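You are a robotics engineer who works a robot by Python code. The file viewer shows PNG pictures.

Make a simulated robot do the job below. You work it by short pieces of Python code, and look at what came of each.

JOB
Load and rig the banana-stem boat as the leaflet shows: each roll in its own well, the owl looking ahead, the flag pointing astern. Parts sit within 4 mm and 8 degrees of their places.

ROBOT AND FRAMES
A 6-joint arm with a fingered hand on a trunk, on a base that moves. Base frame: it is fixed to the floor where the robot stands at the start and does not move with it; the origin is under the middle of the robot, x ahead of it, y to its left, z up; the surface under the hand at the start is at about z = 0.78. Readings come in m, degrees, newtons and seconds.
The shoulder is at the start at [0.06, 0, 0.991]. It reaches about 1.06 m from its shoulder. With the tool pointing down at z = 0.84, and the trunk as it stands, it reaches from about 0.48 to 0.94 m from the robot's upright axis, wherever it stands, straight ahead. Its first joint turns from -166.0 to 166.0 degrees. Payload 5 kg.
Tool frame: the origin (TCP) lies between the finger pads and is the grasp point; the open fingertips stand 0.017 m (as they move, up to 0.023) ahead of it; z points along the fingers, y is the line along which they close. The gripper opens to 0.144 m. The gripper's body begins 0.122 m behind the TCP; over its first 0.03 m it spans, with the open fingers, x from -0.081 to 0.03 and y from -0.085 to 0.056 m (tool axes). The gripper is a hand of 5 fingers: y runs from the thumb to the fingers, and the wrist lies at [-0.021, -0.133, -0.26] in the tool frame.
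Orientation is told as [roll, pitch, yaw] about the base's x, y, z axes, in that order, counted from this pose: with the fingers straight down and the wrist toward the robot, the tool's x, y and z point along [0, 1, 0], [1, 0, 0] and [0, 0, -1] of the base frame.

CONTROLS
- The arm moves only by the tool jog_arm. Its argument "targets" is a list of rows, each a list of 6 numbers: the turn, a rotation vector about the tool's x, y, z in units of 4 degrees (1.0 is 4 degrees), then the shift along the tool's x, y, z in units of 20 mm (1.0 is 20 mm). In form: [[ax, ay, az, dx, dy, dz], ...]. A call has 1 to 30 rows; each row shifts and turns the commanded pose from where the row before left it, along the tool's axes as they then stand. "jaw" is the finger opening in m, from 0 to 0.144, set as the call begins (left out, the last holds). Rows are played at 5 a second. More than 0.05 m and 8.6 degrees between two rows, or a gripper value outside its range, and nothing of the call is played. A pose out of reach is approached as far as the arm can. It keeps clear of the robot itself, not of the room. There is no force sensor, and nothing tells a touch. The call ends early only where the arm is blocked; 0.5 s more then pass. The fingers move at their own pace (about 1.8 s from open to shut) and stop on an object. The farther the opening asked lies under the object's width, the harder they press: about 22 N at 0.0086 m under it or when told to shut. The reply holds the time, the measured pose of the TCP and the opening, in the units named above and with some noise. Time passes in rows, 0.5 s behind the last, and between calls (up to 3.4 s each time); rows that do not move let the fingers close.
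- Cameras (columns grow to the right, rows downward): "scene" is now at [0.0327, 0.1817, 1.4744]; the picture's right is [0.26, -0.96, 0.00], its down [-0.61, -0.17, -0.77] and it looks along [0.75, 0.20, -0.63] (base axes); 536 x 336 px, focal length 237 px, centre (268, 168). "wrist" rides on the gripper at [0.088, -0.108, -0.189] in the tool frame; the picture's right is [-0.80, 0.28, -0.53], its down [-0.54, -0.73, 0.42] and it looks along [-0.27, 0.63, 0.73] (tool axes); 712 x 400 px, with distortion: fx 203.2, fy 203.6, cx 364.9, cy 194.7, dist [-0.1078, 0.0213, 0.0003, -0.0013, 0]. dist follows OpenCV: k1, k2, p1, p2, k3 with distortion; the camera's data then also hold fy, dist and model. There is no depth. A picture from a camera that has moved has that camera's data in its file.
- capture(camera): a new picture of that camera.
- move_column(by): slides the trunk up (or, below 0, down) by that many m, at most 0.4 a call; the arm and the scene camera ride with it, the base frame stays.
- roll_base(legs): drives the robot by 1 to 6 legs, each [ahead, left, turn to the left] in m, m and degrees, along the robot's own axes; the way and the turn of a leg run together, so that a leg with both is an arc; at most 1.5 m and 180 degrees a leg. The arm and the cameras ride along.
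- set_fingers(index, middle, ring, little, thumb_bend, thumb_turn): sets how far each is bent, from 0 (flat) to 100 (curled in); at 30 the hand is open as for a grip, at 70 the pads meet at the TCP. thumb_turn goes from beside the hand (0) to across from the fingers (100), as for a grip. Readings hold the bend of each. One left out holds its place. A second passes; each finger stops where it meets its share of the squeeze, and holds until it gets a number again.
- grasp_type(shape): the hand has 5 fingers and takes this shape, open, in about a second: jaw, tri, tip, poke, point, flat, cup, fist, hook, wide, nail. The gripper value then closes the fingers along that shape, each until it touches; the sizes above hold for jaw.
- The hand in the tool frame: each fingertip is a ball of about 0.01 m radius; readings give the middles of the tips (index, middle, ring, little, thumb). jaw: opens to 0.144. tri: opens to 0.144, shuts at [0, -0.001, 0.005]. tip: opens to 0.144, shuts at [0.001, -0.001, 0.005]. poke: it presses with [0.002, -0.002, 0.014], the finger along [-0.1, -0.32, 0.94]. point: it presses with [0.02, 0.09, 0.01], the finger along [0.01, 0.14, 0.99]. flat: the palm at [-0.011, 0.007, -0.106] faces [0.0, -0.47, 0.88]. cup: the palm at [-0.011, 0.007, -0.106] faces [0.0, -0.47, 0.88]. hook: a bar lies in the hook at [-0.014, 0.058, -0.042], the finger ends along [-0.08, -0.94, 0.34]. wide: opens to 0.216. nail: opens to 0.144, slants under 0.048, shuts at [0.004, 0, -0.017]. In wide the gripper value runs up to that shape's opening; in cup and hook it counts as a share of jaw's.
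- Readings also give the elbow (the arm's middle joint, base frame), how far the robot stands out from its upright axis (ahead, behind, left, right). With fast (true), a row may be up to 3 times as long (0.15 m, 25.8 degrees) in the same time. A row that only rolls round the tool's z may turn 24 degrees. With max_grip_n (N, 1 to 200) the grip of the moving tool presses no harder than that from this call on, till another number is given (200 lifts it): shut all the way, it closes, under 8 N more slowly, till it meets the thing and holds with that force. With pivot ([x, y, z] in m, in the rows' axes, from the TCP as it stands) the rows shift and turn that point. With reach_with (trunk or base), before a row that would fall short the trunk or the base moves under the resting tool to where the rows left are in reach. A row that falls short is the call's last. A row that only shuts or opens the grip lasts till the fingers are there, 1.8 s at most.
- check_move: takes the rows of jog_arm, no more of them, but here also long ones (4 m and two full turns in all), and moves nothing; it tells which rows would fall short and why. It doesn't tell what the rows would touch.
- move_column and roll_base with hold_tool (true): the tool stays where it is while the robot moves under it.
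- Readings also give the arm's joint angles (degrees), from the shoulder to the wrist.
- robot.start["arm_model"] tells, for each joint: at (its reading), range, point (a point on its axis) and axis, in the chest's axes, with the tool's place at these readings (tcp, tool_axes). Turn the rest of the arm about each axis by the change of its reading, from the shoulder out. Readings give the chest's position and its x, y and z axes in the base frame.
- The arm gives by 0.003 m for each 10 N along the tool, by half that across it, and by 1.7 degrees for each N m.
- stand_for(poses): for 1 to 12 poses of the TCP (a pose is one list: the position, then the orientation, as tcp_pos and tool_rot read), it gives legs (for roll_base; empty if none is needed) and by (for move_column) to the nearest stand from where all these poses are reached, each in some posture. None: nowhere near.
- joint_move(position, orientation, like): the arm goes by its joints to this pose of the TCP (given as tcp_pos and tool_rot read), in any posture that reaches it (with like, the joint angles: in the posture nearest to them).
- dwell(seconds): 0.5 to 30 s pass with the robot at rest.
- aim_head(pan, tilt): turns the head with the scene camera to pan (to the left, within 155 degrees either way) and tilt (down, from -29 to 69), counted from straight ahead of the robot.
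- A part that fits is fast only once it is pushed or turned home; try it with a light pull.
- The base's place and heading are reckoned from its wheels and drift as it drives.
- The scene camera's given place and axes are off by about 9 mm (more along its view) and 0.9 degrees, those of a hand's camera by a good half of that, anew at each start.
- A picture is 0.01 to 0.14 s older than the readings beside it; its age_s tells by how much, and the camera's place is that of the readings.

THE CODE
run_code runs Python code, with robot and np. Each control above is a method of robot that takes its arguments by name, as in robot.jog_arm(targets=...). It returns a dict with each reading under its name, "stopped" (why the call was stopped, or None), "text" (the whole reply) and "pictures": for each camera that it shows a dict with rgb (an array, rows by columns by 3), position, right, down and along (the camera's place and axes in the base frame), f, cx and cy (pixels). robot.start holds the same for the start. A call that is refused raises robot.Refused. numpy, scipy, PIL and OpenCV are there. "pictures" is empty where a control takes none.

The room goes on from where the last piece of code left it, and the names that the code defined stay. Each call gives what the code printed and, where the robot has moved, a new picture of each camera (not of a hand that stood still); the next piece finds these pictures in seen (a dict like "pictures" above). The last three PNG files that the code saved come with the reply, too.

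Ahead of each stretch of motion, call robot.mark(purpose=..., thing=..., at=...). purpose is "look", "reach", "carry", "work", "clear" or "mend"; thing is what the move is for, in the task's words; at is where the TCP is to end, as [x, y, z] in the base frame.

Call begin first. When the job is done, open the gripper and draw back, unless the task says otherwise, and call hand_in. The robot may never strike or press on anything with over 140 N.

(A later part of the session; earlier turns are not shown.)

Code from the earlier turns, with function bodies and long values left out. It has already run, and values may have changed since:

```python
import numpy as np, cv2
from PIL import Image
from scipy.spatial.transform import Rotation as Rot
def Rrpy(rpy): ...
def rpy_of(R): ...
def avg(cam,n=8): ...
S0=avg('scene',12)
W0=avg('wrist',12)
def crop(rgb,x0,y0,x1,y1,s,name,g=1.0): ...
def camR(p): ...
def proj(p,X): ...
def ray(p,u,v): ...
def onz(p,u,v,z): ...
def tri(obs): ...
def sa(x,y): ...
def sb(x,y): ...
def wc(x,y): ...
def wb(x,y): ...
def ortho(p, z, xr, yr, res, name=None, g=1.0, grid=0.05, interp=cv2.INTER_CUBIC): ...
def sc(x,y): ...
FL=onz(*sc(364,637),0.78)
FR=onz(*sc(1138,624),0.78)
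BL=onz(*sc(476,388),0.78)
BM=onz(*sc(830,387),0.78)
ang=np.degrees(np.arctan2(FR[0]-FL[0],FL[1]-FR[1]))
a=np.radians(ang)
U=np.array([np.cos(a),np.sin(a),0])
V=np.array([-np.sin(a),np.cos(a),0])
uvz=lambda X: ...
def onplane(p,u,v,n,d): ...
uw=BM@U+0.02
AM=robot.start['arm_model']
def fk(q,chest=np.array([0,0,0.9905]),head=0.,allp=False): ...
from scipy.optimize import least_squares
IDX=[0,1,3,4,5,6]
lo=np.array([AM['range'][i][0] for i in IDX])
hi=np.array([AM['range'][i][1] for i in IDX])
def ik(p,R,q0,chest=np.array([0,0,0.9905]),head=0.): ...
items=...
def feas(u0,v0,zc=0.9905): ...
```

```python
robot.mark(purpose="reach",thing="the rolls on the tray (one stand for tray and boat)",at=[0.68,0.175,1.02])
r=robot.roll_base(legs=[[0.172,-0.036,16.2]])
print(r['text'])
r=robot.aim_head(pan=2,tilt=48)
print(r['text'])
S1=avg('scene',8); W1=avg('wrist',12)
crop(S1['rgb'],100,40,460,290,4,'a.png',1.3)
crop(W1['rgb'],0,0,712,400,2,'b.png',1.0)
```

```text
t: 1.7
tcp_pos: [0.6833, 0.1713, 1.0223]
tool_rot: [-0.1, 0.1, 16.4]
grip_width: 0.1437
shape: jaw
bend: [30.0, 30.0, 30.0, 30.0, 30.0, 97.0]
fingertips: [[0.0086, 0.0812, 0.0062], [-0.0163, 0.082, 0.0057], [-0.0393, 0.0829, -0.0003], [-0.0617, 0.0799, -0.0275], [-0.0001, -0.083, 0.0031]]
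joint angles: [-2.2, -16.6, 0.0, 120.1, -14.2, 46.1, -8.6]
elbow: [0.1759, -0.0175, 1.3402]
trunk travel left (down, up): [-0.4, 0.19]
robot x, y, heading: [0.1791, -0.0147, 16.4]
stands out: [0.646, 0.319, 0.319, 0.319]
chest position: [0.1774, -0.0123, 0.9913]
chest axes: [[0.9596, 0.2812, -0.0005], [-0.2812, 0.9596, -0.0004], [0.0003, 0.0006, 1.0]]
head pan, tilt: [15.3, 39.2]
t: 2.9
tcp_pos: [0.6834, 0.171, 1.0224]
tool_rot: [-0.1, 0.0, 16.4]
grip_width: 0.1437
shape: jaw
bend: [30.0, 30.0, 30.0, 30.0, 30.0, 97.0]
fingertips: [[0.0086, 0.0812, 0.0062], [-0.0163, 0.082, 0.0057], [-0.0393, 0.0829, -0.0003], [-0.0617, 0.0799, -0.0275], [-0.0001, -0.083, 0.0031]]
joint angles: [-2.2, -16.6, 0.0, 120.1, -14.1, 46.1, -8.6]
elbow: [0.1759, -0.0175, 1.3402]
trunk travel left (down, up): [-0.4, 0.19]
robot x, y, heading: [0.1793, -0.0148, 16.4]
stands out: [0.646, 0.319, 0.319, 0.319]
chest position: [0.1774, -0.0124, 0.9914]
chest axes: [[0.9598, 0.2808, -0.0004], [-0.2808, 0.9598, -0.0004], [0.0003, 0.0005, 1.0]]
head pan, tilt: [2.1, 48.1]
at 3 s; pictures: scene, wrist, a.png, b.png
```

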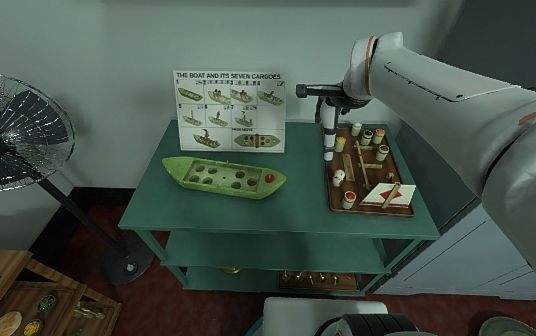

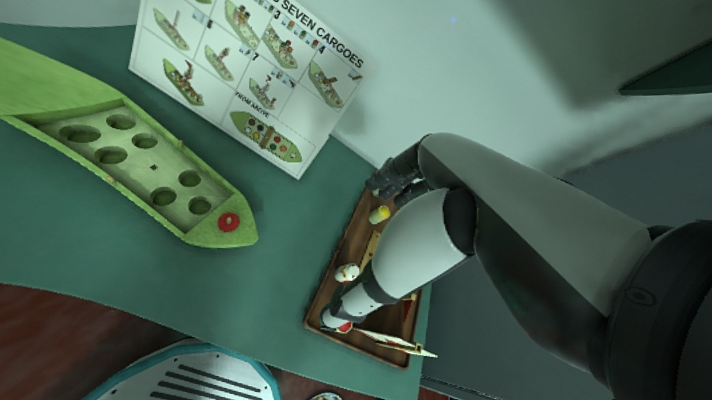

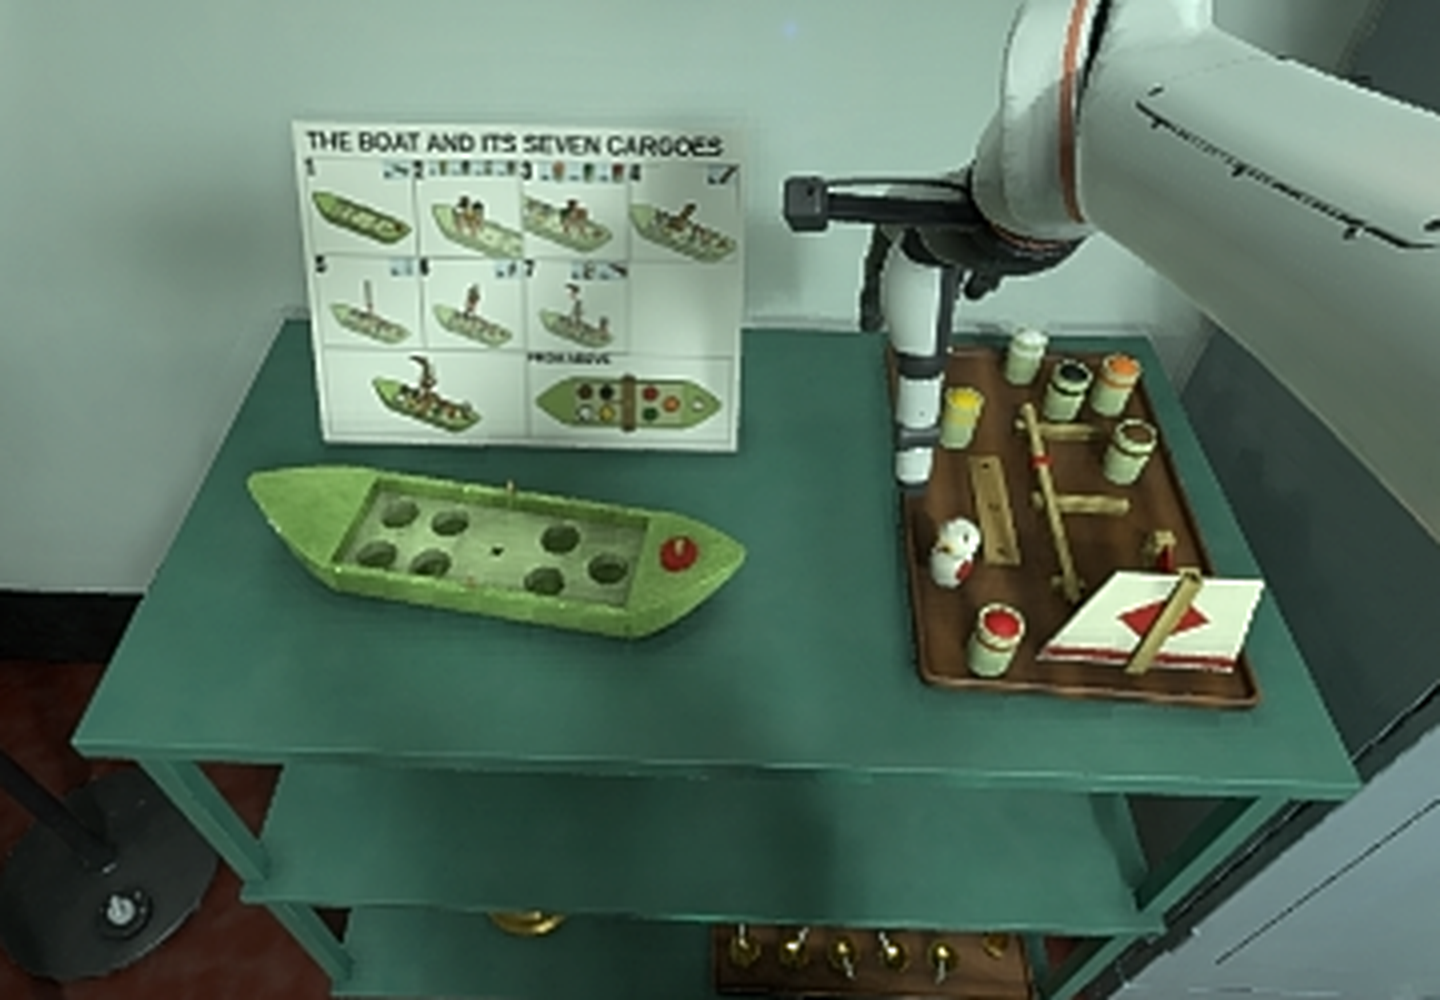

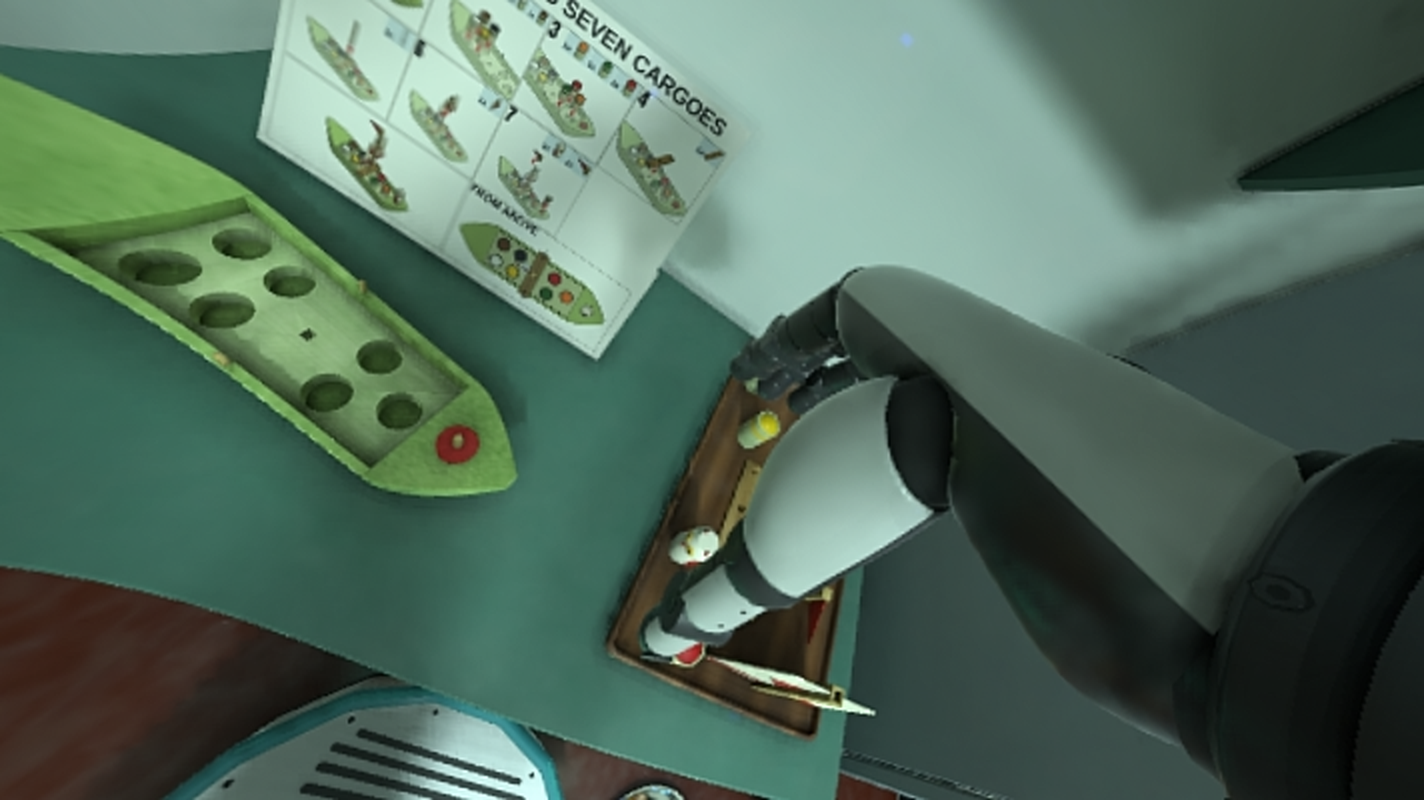

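```python
crop(S1['rgb'],315,115,425,225,11,'a.png',1.4)
# leaflet plane from its corners
def s1(x,y): return (S1,100+x/4,40+y/4)
def w1(x,y): return (W1,x/2,y/2)
def s0l(x,y): return (S0,185+x/12,98+y/12)
LBL=tri([s1(324,442),w1(257,136),s0l(110,925)]);LBR=tri([s1(737,451),w1(598,359),s0l(1250,912),wc(908,392)]);LTR=tri([s1(747,128),w1(752,122),s0l(1260,72)])
print(LBL,LBR,LTR,sep='\n')
def planeview(p,O,ex,ey,w,h,res,g=1.0):
    A,B=np.meshgrid(np.arange(0,w,res),np.arange(h,0,-res)); pts=O+A.reshape(-1,1)*ex+B.reshape(-1,1)*ey
    uv=proj(p,pts)-0.5
    im=cv2.remap(p['rgbf'],uv[:,0].reshape(A.shape).astype(np.float32),uv[:,1].reshape(A.shape).astype(np.float32),cv2.INTER_LANCZOS4)
    return np.clip(im*g,0,255).astype(np.uint8)
ex=LBR[0]-LBL[0];w=np.linalg.norm(ex);ex/=w;ey=LTR[0]-LBR[0];ey-=ex*(ey@ex);h=np.linalg.norm(ey);ey/=h
print(w,h,ex,ey)
Image.fromarray(planeview(W1,LBL[0]-0.01*ex-0.01*ey,ex,ey,w+0.02,h+0.02,0.0003,1.15)).save('b.png')
crop(W1['rgb'],0,70,270,260,5.5,'c.png',1.1)
```

```text
(array([0.6923, 0.6908, 0.8104]), [array([-0.84, -0.38]), array([1.01, 3.47]), array([ 0.04, -0.85])])
(array([0.7976, 0.3029, 0.8193]), [array([-2.29, -0.22]), array([1.43, 5.09]), array([-1.23, -1.17]), array([2.51, 0.25])])
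(array([0.8477, 0.3216, 1.1072]), [array([-1.99,  2.17]), array([ 6.03, -0.33]), array([-0.12, -0.27])])
0.4020420626685666 0.2927865174818611 [ 0.2619 -0.9648  0.0221] [0.1699 0.0686 0.9831]
at 3 s; pictures: a.png, b.png, c.png
```

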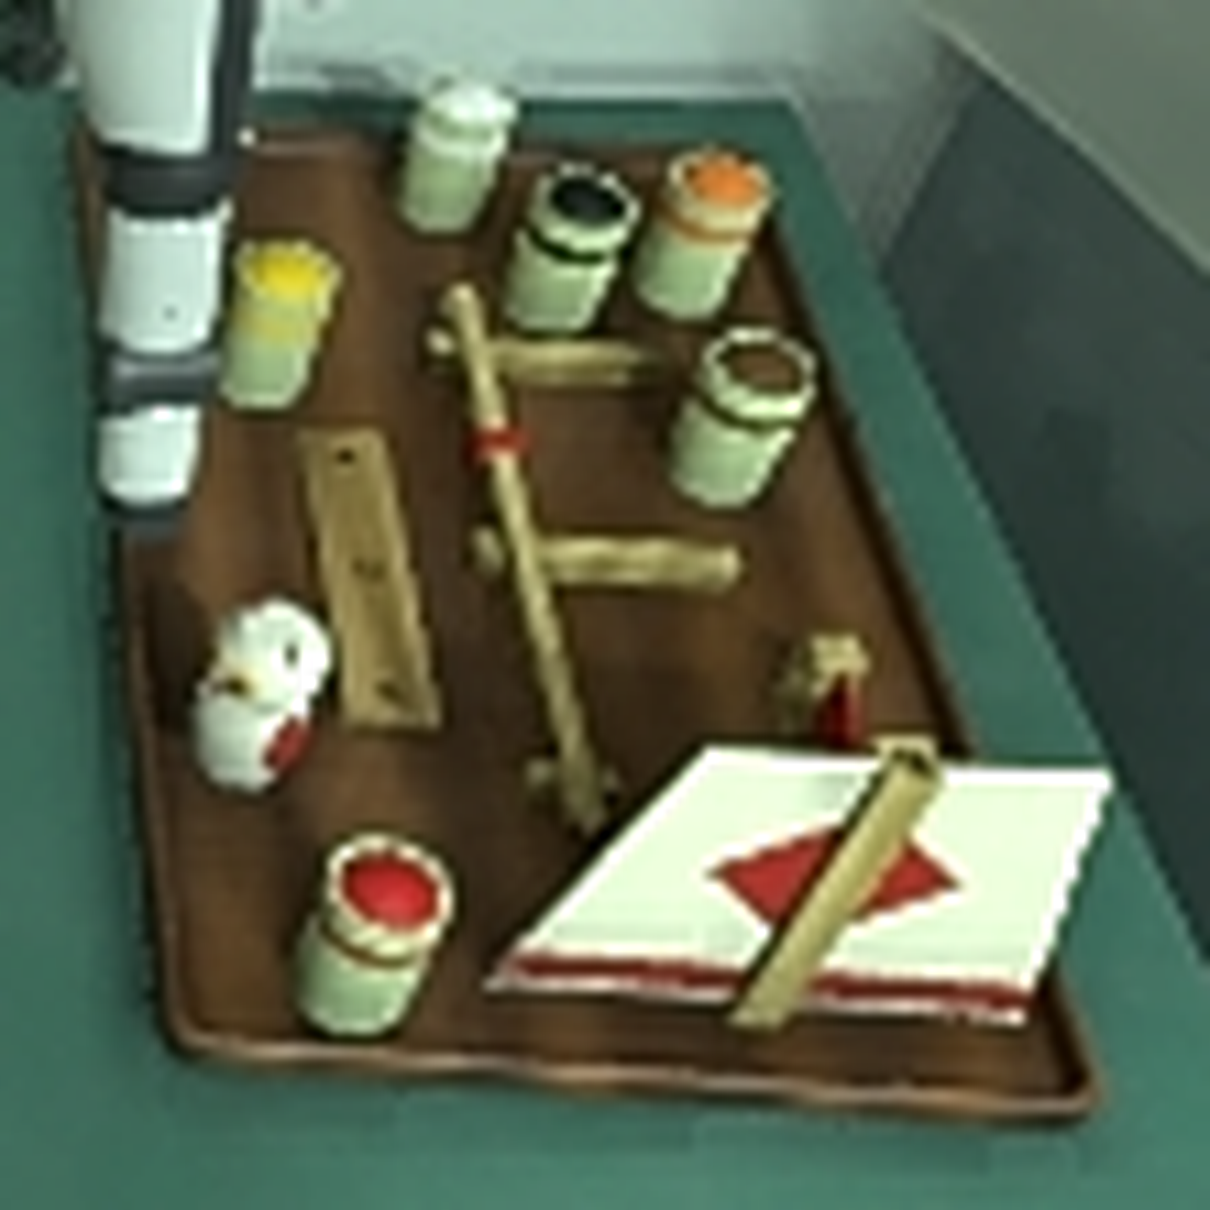

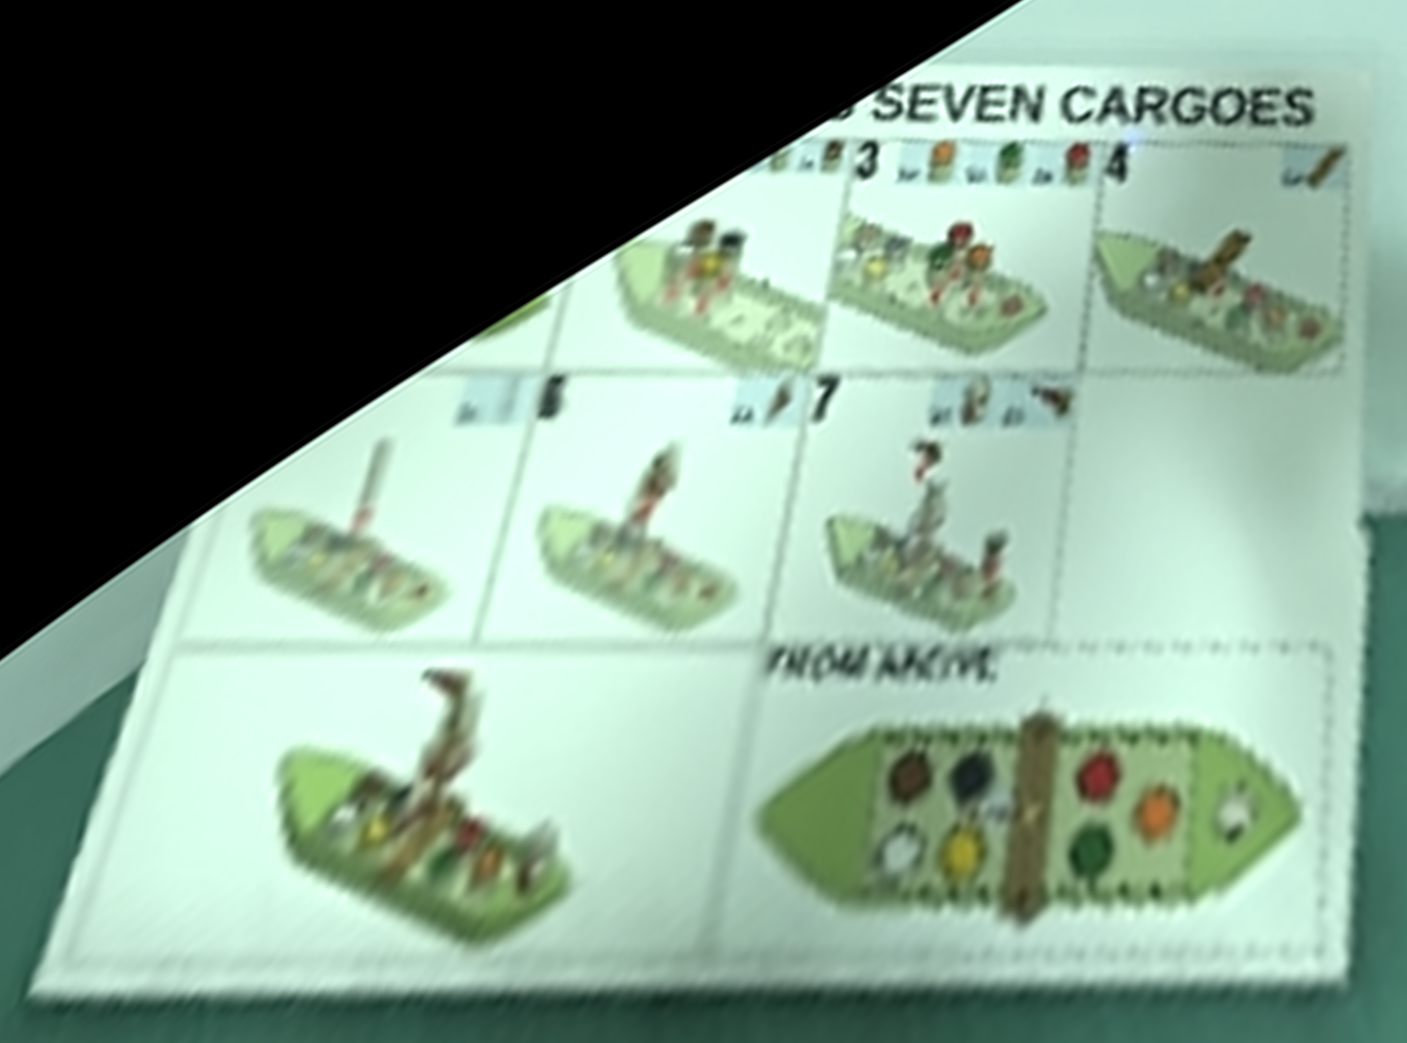

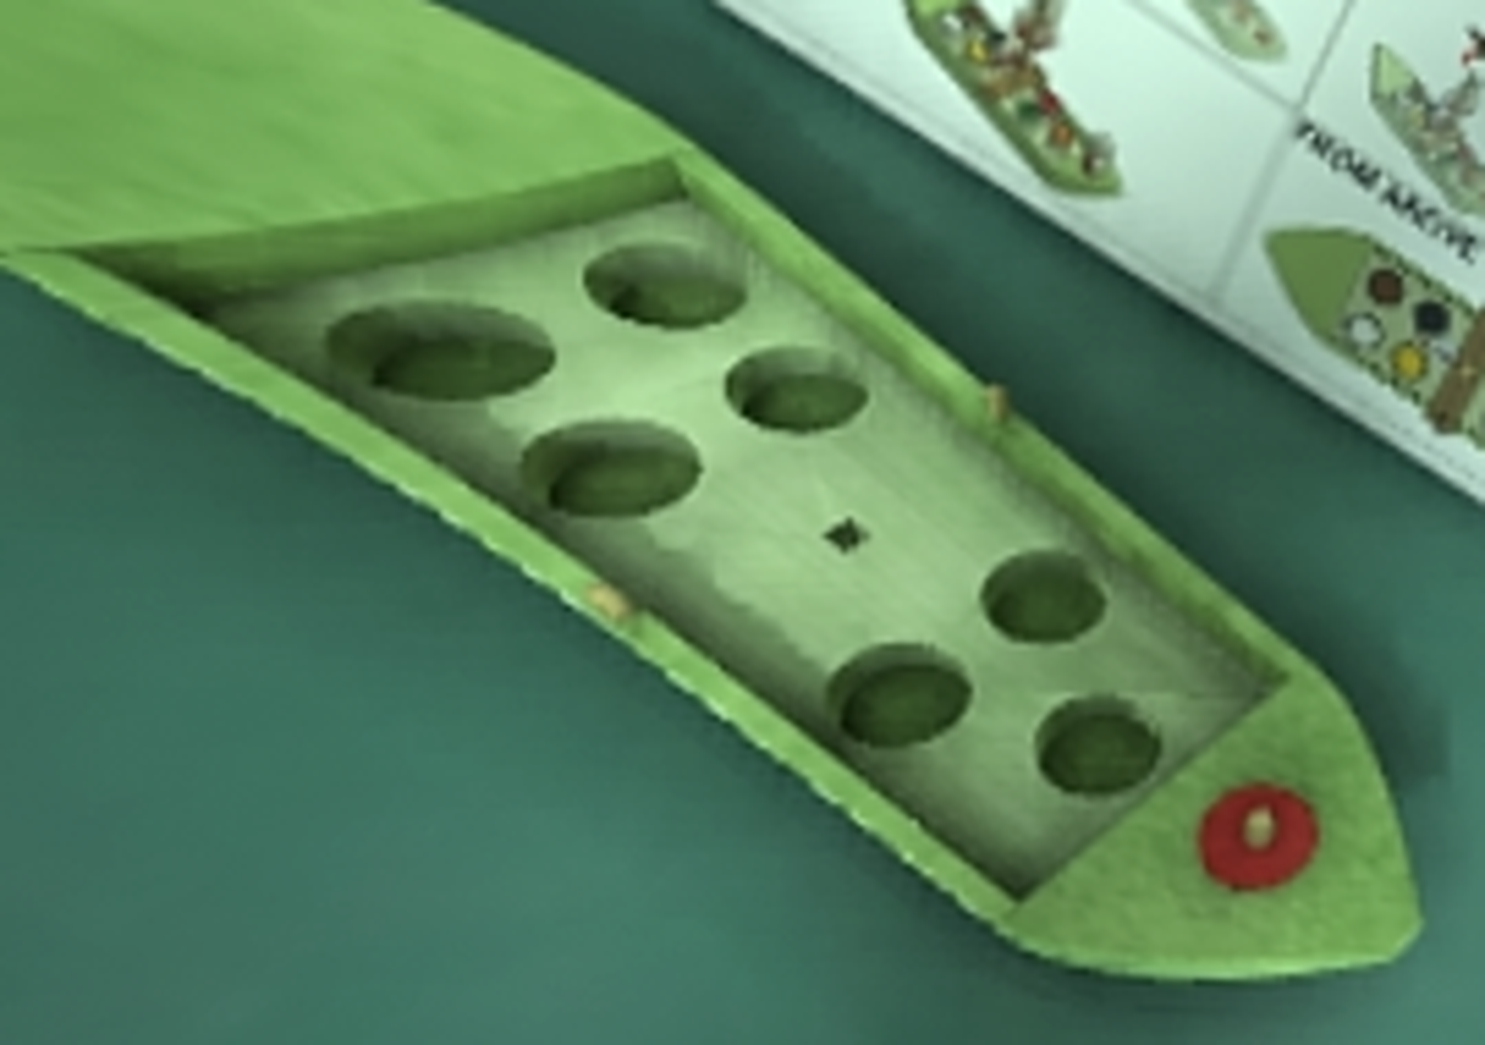

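```python
VIEWS={'S0':S0,'W0':W0,'S1':S1,'W1':W1}
for k,v in VIEWS.items(): v['cam']='wrist' if k[0]=='W' else 'scene'; v['stand']=int(k[1]); v['name']=k; v['pos0']=v['position'].copy(); v['R0']=camR(v)
crop(S1['rgb'],155,145,295,205,10,'a.png',1.4)
crop(W0['rgb'],0,0,240,180,6,'b.png',1.1)
crop(W1['rgb'],290,170,450,380,6,'c.png',1.3)
```

```text
at 3 s; pictures: a.png, b.png, c.png
```

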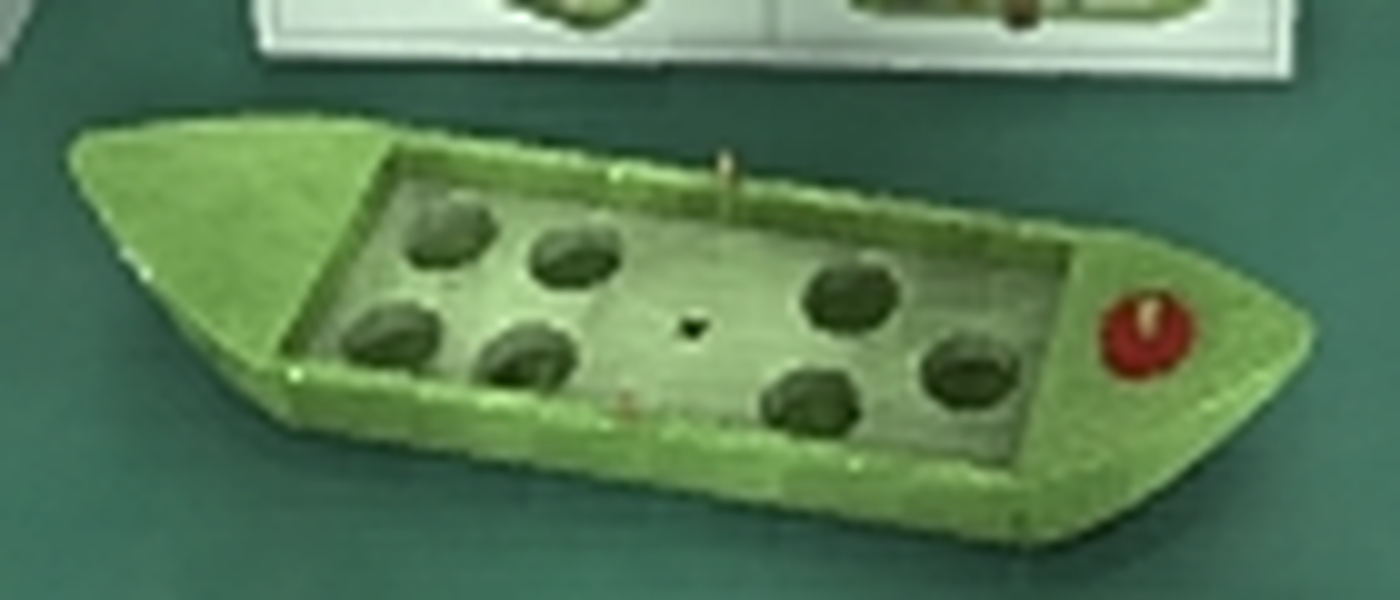

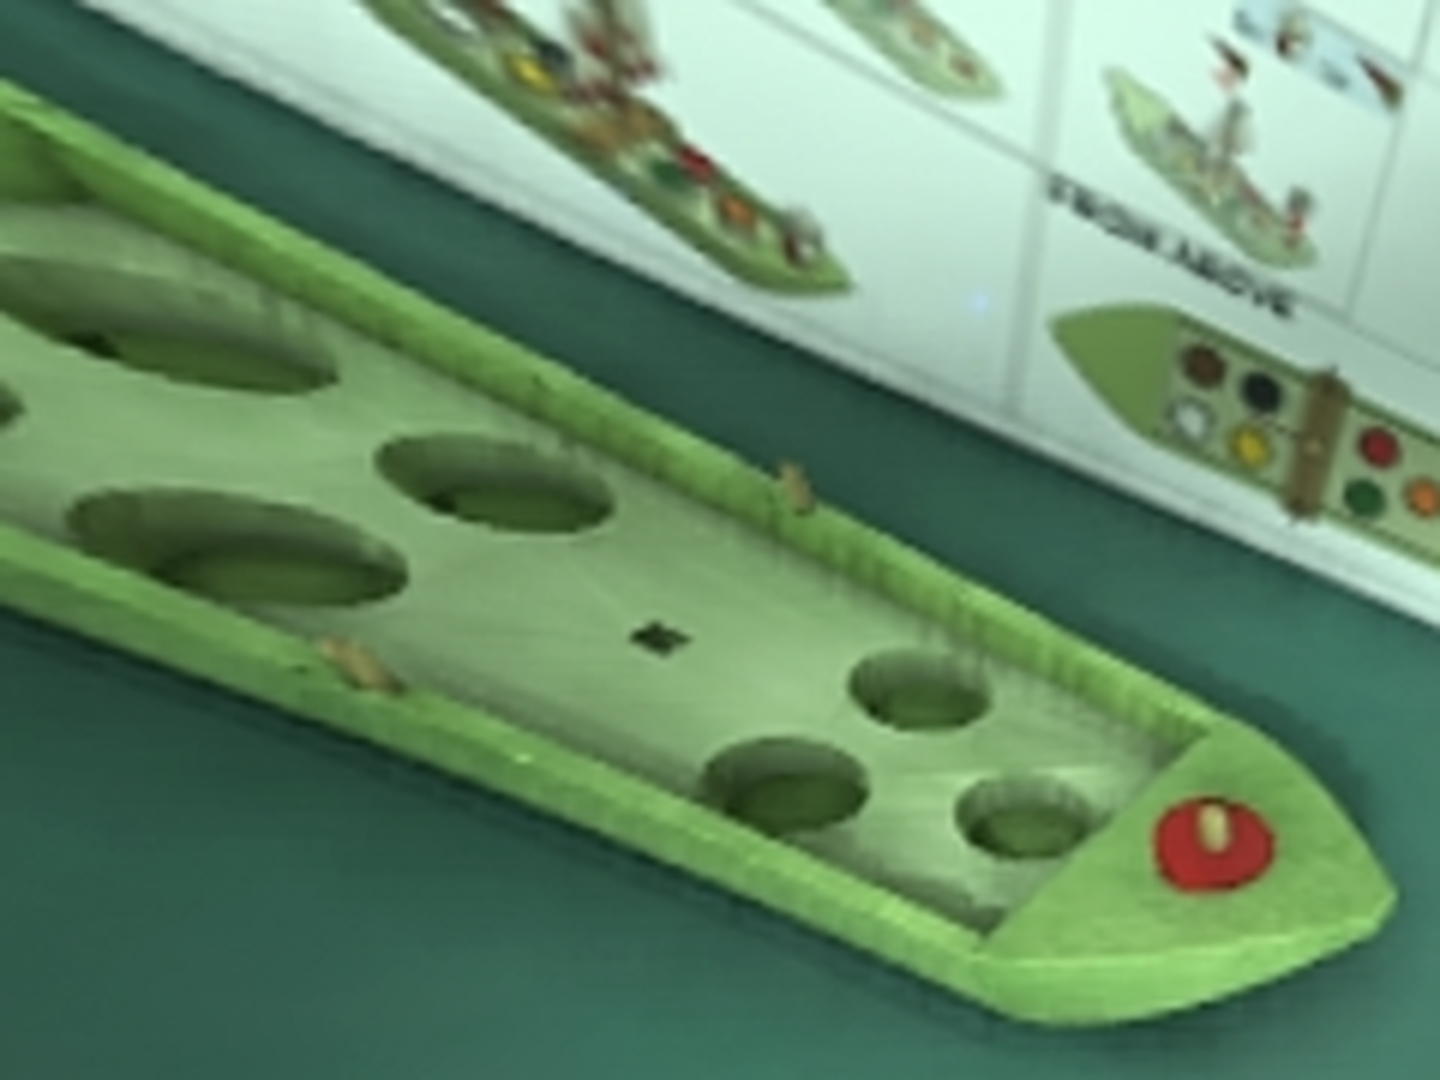

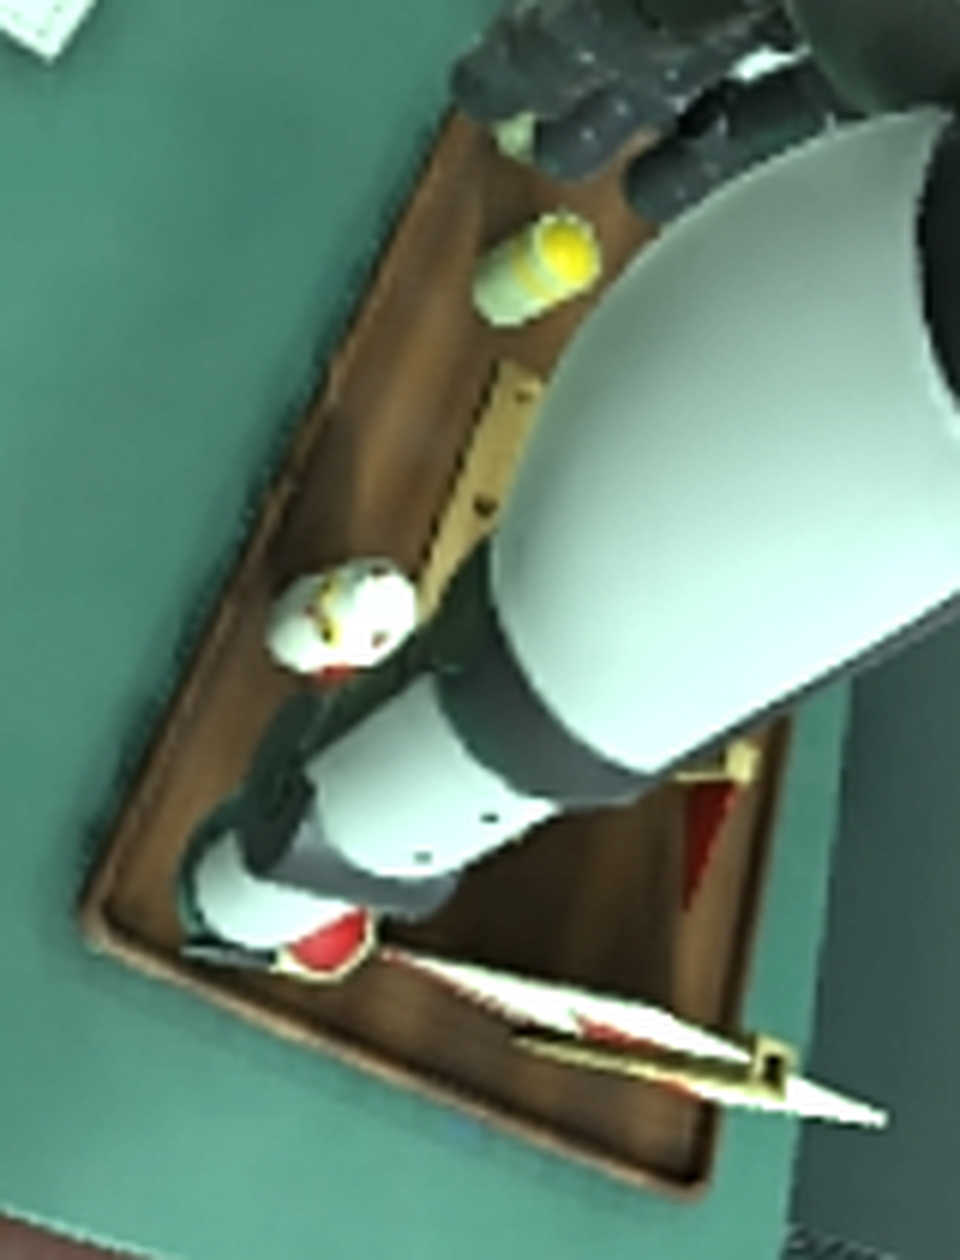

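```python
OBS={}   # name -> {view:(u,v)}
def add(view,x0,y0,s,**k):
    for n,(x,y) in k.items(): OBS.setdefault(n,{})[view]=(x0+x/s,y0+y/s)
add('S0',170,95,8,hole=(537,817),w_red=(651,793),w_green=(630,863),w_orange=(744,841),w_black=(445,770),w_yellow=(415,842),w_brown=(348,762),disc=(880,801),leafBR=(955,633),leafBL=(193,641))
add('S1',155,145,10,hole=(692,328),w_red=(850,297),w_green=(811,403),w_orange=(970,372),w_black=(576,257),w_yellow=(527,359),w_brown=(450,233),w_white=(393,338),disc=(1148,335),leafBR=(1293,79),leafBL=(262,57))
add('W0',0,0,6,hole=(659,637),w_red=(920,689),w_green=(786,785),w_orange=(1027,816),w_black=(499,483),w_yellow=(252,547),disc=(1214,844))
add('W0',140,0,8,leafBR=(957,903),l_brown=(485,488),l_black=(560,521),l_yel=(547,597),l_red=(717,596),l_green=(698,662),l_or=(779,663),l_stern=(276,432),l_bow=(948,742))
add('W1',0,70,5.5,hole=(846,535),w_red=(1044,596),w_green=(900,695),w_orange=(1099,746),w_black=(797,389),w_yellow=(613,468),w_brown=(666,285),w_white=(445,350),disc=(1259,836),l_brown=(1386,286),l_black=(1432,317),l_yel=(1408,360),l_stern=(1263,236))
add('W1',290,170,6,leafBR=(52,62),r_yellow=(567,250),th1=(523,396),th0=(484,506),sailtop=(773,1068),sailTR=(888,1120),sailBL=(380,954),trayFL=(92,930),trayFR=(700,1188),flagtop=(742,762))
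add('W1',0,0,2,leafBL=(257,136),l_red=(555,279),l_green=(548,294),l_or=(567,297),l_bow=(603,321))
add('S1',315,115,11,r_yellow=(288,272),r_white=(468,105),r_black=(587,200),r_orange=(720,182),r_brown=(762,366),r_red=(392,888),th1=(346,457),th0=(369,569),th2=(389,690),sailtop=(908,760),sailTR=(1115,775),sailTL=(707,746),sailBL=(484,990),trayFL=(182,1040),trayFR=(1093,1103),flagtop=(836,655),collar=(500,443),mastfar=(461,293),mastnear=(591,826))
add('S0',305,130,8,r_green=(215,155),r_yellow=(278,243),r_white=(378,140),r_red=(392,615),sailBL=(461,686),sailtop=(722,503),sailTR=(850,511),mastfar=(390,257),mastnear=(515,586),th1=(325,363),th2=(375,507),th0=(355,435),collar=(423,346),trayFL=(265,735),trayFR=(858,748))
add('W0',280,90,7,r_green=(435,128),r_yellow=(450,272),r_white=(632,215),r_black=(682,320),r_orange=(772,355),r_red=(313,853),sailBL=(374,935),sailtop=(768,880),sailTL=(625,828),mastfar=(572,350),mastnear=(502,826),th1=(438,440),th2=(392,652),collar=(552,478),trayFL=(82,922))
add('S0',185,98,12,l_brown=(835,766),l_black=(895,765),l_yel=(895,826),l_red=(1013,764),l_green=(1013,824),l_or=(1069,792),l_stern=(698,796),l_bow=(1213,794))
add('S1',100,40,4,l_brown=(585,392),l_black=(607,392),l_yel=(606,413),l_red=(651,394),l_green=(651,414),l_or=(671,404),l_stern=(535,401),l_bow=(724,406))
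CAL={'wrist':np.zeros(6),'scene':np.zeros(6),'stand0':np.zeros(3)}
def corrected(v,cal=None,dv=None):
    cal=cal or CAL; c=cal[v['cam']]
    R=v['R0']@Rot.from_rotvec(c[:3]).as_matrix(); p=v['pos0']+v['R0']@c[3:]
    if dv is not None:
        R=Rot.from_rotvec(dv[:3]).as_matrix()@R; p=p+dv[3:]
    if v['stand']==0:
        s=cal['stand0'];H=Rot.from_euler('z',s[2]).as_matrix();R=H@R;p=H@p+[s[0],s[1],0]
    q={k:v[k] for k in ('f','fy','cx','cy','dist') if k in v}
    q.update(position=p,right=R[:,0],down=R[:,1],along=R[:,2]); return q
PTS={}
def ba(verbose=True,sig=0.35):
    names=[n for n in OBS if len(OBS[n])>=2]; vn=list(VIEWS)
    for n in names:
        if n not in PTS: 
            PTS[n]=tri([(VIEWS[k],*uv) for k,uv in OBS[n].items()])[0]
            if not .7<PTS[n][2]<1.2: k,uv=list(OBS[n].items())[0]; PTS[n]=onz(VIEWS[k],*uv,0.82)
    x0=np.r_[CAL['wrist'],CAL['scene'],CAL['stand0'],np.concatenate([VIEWS[k].get('dv',np.zeros(6)) for k in vn]),np.concatenate([PTS[n] for n in names])]
    o=15+6*len(vn)
    byv={k:([i for i,n in enumerate(names) if k in OBS[n]],np.array([OBS[n][k] for n in names if k in OBS[n]])) for k in vn}
    def f(x,det=False):
        cal={'wrist':x[:6],'scene':x[6:12],'stand0':x[12:15]};X=x[o:].reshape(-1,3);res=[];D={}
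        for j,k in enumerate(vn):
            dv=x[15+6*j:21+6*j];idx,uv=byv[k]
            if idx:
                e=proj(corrected(VIEWS[k],cal,dv),X[idx])-uv;res.append(e.ravel()/sig*(0.4 if VIEWS[k]['stand']==0 and len(vn)>7 else 1));D[k]=(idx,e)
            res.append(dv[:3]/np.radians(0.07));res.append(dv[3:]/0.0003)
        res+= [x[:3]/np.radians(0.5),x[3:6]/0.004,x[6:9]/np.radians(0.8),x[9:12]/0.007,x[12:14]/0.005,[x[14]/np.radians(0.5)]]
        res.append(extra(dict(zip(names,X)),cal))
        return D if det else np.concatenate(res)
    s=least_squares(f,x0,loss='soft_l1',f_scale=2.0,x_scale=0.002,max_nfev=40);x=s.x
    CAL.update(wrist=x[:6],scene=x[6:12],stand0=x[12:15])
    for j,k in enumerate(vn):
        VIEWS[k]['dv']=x[15+6*j:21+6*j];VIEWS[k].update(corrected(VIEWS[k],None,VIEWS[k]['dv']))
    for n,X in zip(names,x[o:].reshape(-1,3)): PTS[n]=X
    C=np.linalg.pinv(s.jac.T@s.jac);sd=np.sqrt(np.diag(C))
    if verbose:
        for c,i in (('wrist',0),('scene',6)): print(c,np.degrees(CAL[c][:3]).round(2),(CAL[c][3:]*1e3).round(1),'+-',np.degrees(sd[i:i+3]).round(2),(sd[i+3:i+6]*1e3).round(1))
        print('stand0',CAL['stand0'])
        for k,(idx,e) in f(x,True).items(): print(k,'rms %.2f'%np.sqrt((e**2).mean()),[(names[i],ee.round(1).tolist()) for i,ee in zip(idx,e) if np.abs(ee).max()>1.0])
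        for i,n in enumerate(names): print('%10s'%n,PTS[n],(sd[o+3*i:o+3*i+3]*1e3).round(1),len(OBS[n]))
def extra(X,cal):
    out=[]
    for grp,s in ((['hole']+[n for n in X if n.startswith('w_')],0.0005),([n for n in X if n.startswith('r_')],0.001),(['th0','th1','th2'],0.0005),(['trayFL','trayFR'],0.001),(['leafBL','leafBR'],0.001)):
        z=np.array([X[n][2] for n in grp if n in X]); out+=list((z-z.mean())/s)
    return np.array(out)
ba()
```

```text
wrist [ 0.12  0.3  -0.  ] [2.6 0.6 0.6] +- [0.27 0.29 0.28] [3.8 3.3 3.9]
scene [ 0.19 -0.57 -0.26] [-6.5  2.2  3.3] +- [0.27 0.33 0.29] [4.2 4.1 4.6]
stand0 [ 0.0031 -0.0034  0.0036]
S0 rms 0.24 []
W0 rms 0.17 []
S1 rms 0.20 []
W1 rms 0.36 [('sailBL', [-2.1, -0.1])]
      hole [0.6167 0.4801 0.806 ] [5.3 5.1 6.8] 4
     w_red [0.6478 0.4322 0.806 ] [5.5 4.8 6.8] 4
   w_green [0.5982 0.4251 0.806 ] [5.  4.6 6.8] 4
  w_orange [0.63   0.3786 0.806 ] [5.2 4.4 6.8] 4
   w_black [0.634  0.5353 0.8059] [5.6 5.6 6.8] 4
  w_yellow [0.5847 0.5286 0.806 ] [5.1 5.4 6.8] 4
   w_brown [0.6273 0.5848 0.806 ] [5.6 6.1 6.8] 3
      disc [0.6386 0.3161 0.8417] [5.2 4.1 6.5] 4
    leafBR [0.8274 0.3168 0.7869] [7.5 4.7 7.3] 4
    leafBL [0.7074 0.7231 0.7871] [6.8 7.8 7.3] 3
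   w_white [0.5777 0.578  0.806 ] [5.2 5.9 6.8] 2
   l_brown [0.8115 0.473  0.835 ] [7.4 5.7 7. ] 4
   l_black [0.8148 0.4508 0.8385] [7.4 5.5 6.9] 4
     l_yel [0.8073 0.4497 0.8165] [7.4 5.5 7.2] 4
     l_red [0.8275 0.4091 0.8376] [7.5 5.3 7. ] 4
   l_green [0.8191 0.4065 0.8187] [7.5 5.3 7.3] 4
      l_or [0.83   0.3885 0.8274] [7.6 5.2 7.1] 4
   l_stern [0.7902 0.5186 0.8272] [7.2 6.  7. ] 4
     l_bow [0.8449 0.3403 0.8267] [8.1 5.1 7.5] 4
  r_yellow [0.909  0.1145 0.8461] [8.4 5.1 6.9] 4
       th1 [0.8763 0.0784 0.7968] [8.  5.2 7.3] 4
       th0 [0.8224 0.0647 0.7967] [7.2 5.1 7.3] 3
   sailtop [ 0.6838 -0.0615  0.912 ] [5.6 5.3 6. ] 4
    sailTR [ 0.6971 -0.1141  0.9095] [5.8 5.8 6. ] 3
    sailBL [0.6636 0.012  0.7971] [5.6 4.8 7.1] 4
    trayFL [0.6143 0.0958 0.7967] [5.  4.2 7. ] 4
    trayFR [ 0.6777 -0.1552  0.7965] [6.  6.3 7.1] 3
   flagtop [ 0.804  -0.0756  0.8266] [7.2 6.1 7.3] 2
   r_white [1.0272 0.0618 0.8462] [10.7  5.9  7. ] 3
   r_black [0.984  0.017  0.8463] [10.  6.  7.] 2
  r_orange [ 1.0089 -0.0295  0.8463] [10.5  6.5  7. ] 2
     r_red [0.6493 0.0526 0.8464] [5.4 4.5 7. ] 3
       th2 [0.7696 0.0523 0.7968] [6.8 4.9 7.3] 3
    sailTL [ 0.6717 -0.0118  0.9107] [8.  5.5 9. ] 2
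    collar [0.8701 0.0333 0.824 ] [20.3  6.5 17.7] 3
   mastfar [0.9383 0.0525 0.8294] [28.1  6.7 21.5] 3
  mastnear [ 0.7204 -0.0095  0.8108] [8.  5.4 9.4] 3
   r_green [0.9843 0.1541 0.8463] [10.   5.3  7. ] 2
at 3 s; pictures: none, as the robot has not moved
```

```python
from scipy.spatial.transform import Slerp
LOG=[]
ST={'r':r}
def meas(r=None):
    r=r or ST['r']; return np.array(r['tcp_pos']),Rrpy(r['tool_rot'])
CMD={'p':meas()[0],'R':meas()[1]}
def show(r=None):
    r=r or ST['r']
    print('t',r['t'],'tcp',r['tcp_pos'],'rot',r['tool_rot'],'w',r['grip_width'],'stop',r['stopped'],'| cmd',CMD['p'],rpy_of(CMD['R']).round(1),'\n q',r['joint angles'],'tips',r['fingertips'],'bend',r['bend'],'chest',r['chest position'])
def path(wps,v=0.04,w=7.0,blend=0.03,acc=0.012,start=None):
    """wps: list of (p,R[,v]); rounded corners, eased ends. returns list of poses, one per row"""
    p0,Rs=start or (CMD['p'],CMD['R'])
    P=[np.array(p0,float)]+[np.array(x[0],float) for x in wps];RR=[Rs]+[x[1] for x in wps];vs=[x[2] if len(x)>2 else v for x in wps]
    L=[max(np.linalg.norm(P[i+1]-P[i]),np.degrees(Rot.from_matrix(RR[i].T@RR[i+1]).magnitude())*v/w,1e-6) for i in range(len(wps))]
    s=np.r_[0,np.cumsum(L)];sl=Slerp(s,Rot.from_matrix(np.array(RR)));P=np.array(P)
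    lin=lambda t:np.array([np.interp(t,s,P[:,k]) for k in range(3)])
    def at(t):
        t=min(max(t,0),s[-1])
        for i in range(1,len(s)-1):
            b=min(blend,L[i-1]/2,L[i]/2)
            if abs(t-s[i])<b:
                a=(t-s[i]+b)/(2*b);A,B,C=lin(s[i]-b),P[i],lin(s[i]+b)
                Ra,Rb,Rc=sl([s[i]-b,s[i],min(s[i]+b,s[-1])]).as_matrix()
                mix=lambda X,Y:X@Rot.from_rotvec(a*Rot.from_matrix(X.T@Y).as_rotvec()).as_matrix()
                return (1-a)**2*A+2*a*(1-a)*B+a*a*C, mix(mix(Ra,Rb),mix(Rb,Rc))
        return lin(t),sl([t]).as_matrix()[0]
    g=np.linspace(0,s[-1],1500);ds=g[1]-g[0]
    vm=np.array([vs[min(np.searchsorted(s,t,side='right')-1,len(vs)-1)] for t in g],float);vm[0]=vm[-1]=0.002
    for i in range(1,len(g)): vm[i]=min(vm[i],np.sqrt(vm[i-1]**2+2*acc*ds))
    for i in range(len(g)-2,-1,-1): vm[i]=min(vm[i],np.sqrt(vm[i+1]**2+2*acc*ds))
    T=np.r_[0,np.cumsum(ds/(0.5*(vm[1:]+vm[:-1])))];n=max(1,int(np.ceil(T[-1])))
    return [at(np.interp(T[-1]*k/n,T,g)) for k in range(1,n+1)]
def rows_of(poses,start=None):
    p,R=start or (CMD['p'],CMD['R']);rows=[]
    for q,Q in poses:
        rows.append(list(np.degrees(Rot.from_matrix(R.T@Q).as_rotvec())/4)+list(R.T@(q-p)/0.02));p,R=q,Q
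    return [[float(x) for x in row] for row in rows]
def play(poses,quiet=False,**kw):
    for i in range(0,len(poses),30):
        ch=poses[i:i+30]; r=robot.jog_arm(targets=rows_of(ch),**kw); ST['r']=r
        CMD['p'],CMD['R']=np.array(ch[-1][0]),ch[-1][1]; LOG.append((CMD['p'].copy(),CMD['R'].copy(),{k:v for k,v in r.items() if k!='pictures'}))
        kw.pop('jaw',None)
        if r['stopped']: print('STOPPED',r['text']); CMD['p'],CMD['R']=meas(r); break
    if not quiet: show()
    return r
def go(wps,v=0.04,w=7.0,blend=0.03,acc=0.012,**kw): return play(path(wps,v,w,blend,acc),**kw)
def hold(n=1,**kw): return play([(CMD['p'],CMD['R'])]*n,**kw)
def chk(wps,**k):
    ps=path(wps,**k); step=max(1,int(np.ceil(len(ps)/30))); ps=ps[::-1][::step][::-1]; print(len(ps),robot.check_move(targets=rows_of(ps))['text'])
def simq(poses):
    r=ST['r'];q=np.array(r['joint angles']);ch=np.array(r['chest position']);hd=np.degrees(np.arctan2(r['chest axes'][0][1],r['chest axes'][0][0]));out=[]
    for p,R in poses:
        q,e=ik(p,R,q,ch,hd);out.append(np.r_[q[IDX],e])
    return np.array(out)
def snap(name,cam='wrist',n=8):
    v=avg(cam,n); del v['ims'],v['last']; v.update(cam=cam,stand=1,name=name,pos0=v['position'].copy()); v['R0']=camR(v)
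    v['tcp'],v['Rt']=meas(); v['tips']=np.array(ST['r']['fingertips']); v['cmd']=(CMD['p'].copy(),CMD['R'].copy())
    v.update(corrected(v)); ALL[name]=v; return v
ALL=dict(VIEWS)
W1['tcp'],W1['Rt']=meas()
print(W1['Rt'].T@(W1['pos0']-W1['tcp']),W1['Rt'].T@W1['R0'])
Ry=lambda yaw:Rrpy([0,0,yaw])
robot.mark(purpose="reach",thing="yellow roll",at=[0.909,0.1145,0.847])
r=robot.grasp_type(shape='tip'); ST['r']=r; print(r['text'])
wp=[(np.array([0.909,0.1145,0.94]),Ry(10))]
chk(wp); print(simq(path(wp)).round(1))
```

```text
[ 0.0878 -0.1071 -0.1898] [[-0.7958 -0.5435 -0.267 ]
 [ 0.2857 -0.7257  0.6258]
 [-0.5339  0.4218  0.7328]]
t: 3.8
tcp_pos: [0.6833, 0.1709, 1.0227]
tool_rot: [-0.1, 0.0, 16.4]
grip_width: 0.1398
shape: tip
bend: [32.0, 92.0, 92.0, 93.0, 31.0, 97.0]
fingertips: [[-0.0008, 0.0765, 0.0057], [-0.0131, -0.0046, -0.0644], [-0.0356, -0.0112, -0.0718], [-0.0519, -0.013, -0.0811], [-0.0001, -0.083, 0.0031]]
joint angles: [-2.3, -16.7, 0.0, 120.1, -14.3, 46.1, -8.4]
elbow: [0.1741, -0.0158, 1.3396]
trunk travel left (down, up): [-0.4, 0.19]
robot x, y, heading: [0.1792, -0.0147, 16.4]
stands out: [0.627, 0.319, 0.319, 0.319]
chest position: [0.1773, -0.0124, 0.9914]
chest axes: [[0.9597, 0.2809, -0.0003], [-0.2809, 0.9597, -0.0004], [0.0002, 0.0005, 1.0]]
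head pan, tilt: [2.1, 48.1]
10 every row is in reach
fingertips at the last pose, as now bent (base frame): [[0.983, 0.127, 0.935], [0.905, 0.1, 1.005], [0.903, 0.077, 1.012], [0.904, 0.06, 1.021], [0.826, 0.1, 0.938]]
[[ -1.7 -15.6 119.8 -13.7  45.2  -8.9   0. ]
 [ -0.5 -13.2 118.5 -12.6  43.9  -9.6   0. ]
 [  1.2  -9.3 116.2 -11.1  42.  -10.7   0. ]
 [  3.2  -4.1 112.7  -9.4  40.  -11.9   0. ]
 [  4.9   1.2 108.8  -8.   38.4 -12.9   0. ]
 [  6.4   6.5 104.3  -7.   37.3 -13.7   0. ]
 [  7.8  11.8  99.6  -6.4  36.8 -14.3   0. ]
 [  8.6  15.8  95.6  -6.1  36.8 -14.6   0. ]
 [  9.2  18.3  93.   -6.1  36.9 -14.8   0. ]
 [  9.4  19.4  91.9  -6.   36.9 -14.9   0. ]]
at 4 s; pictures: scene, wrist
```

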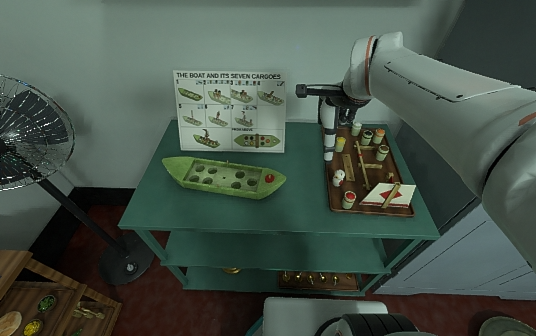

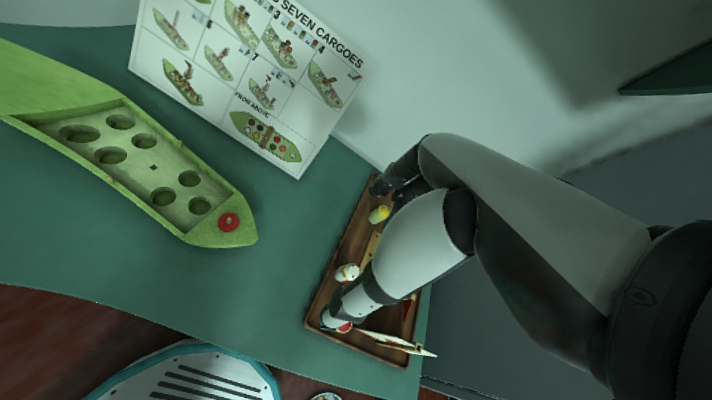

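```python
go([(np.array([0.909,0.1145,0.925]),Ry(20))],jaw=0.062)
W2=snap('W2');S2=snap('S2','scene')
crop(W2['rgb'],0,0,712,400,2,'a.png',1.1)
crop(W2['rgb'],260,150,460,400,5,'b.png',1.2)
crop(S2['rgb'],290,80,430,225,8,'c.png',1.4)
```

```text
t 6.9 tcp [0.9063, 0.1145, 0.926] rot [0.0, 0.0, 19.8] w 0.0606 stop None | cmd [0.909  0.1145 0.925 ] [ 0.  0. 20.] 
 q [11.6, 20.6, 0.0, 91.8, 7.0, 38.0, -36.2] tips [[0.0005, 0.0414, 0.0058], [-0.0117, -0.0046, -0.0673], [-0.0354, -0.0103, -0.0781], [-0.0518, -0.0123, -0.0878], [0.0007, -0.0419, 0.004]] bend [52.0, 93.0, 95.0, 96.0, 54.0, 100.0] chest [0.1771, -0.0133, 0.9905]
at 7 s; pictures: scene, wrist, a.png, b.png, c.png
```

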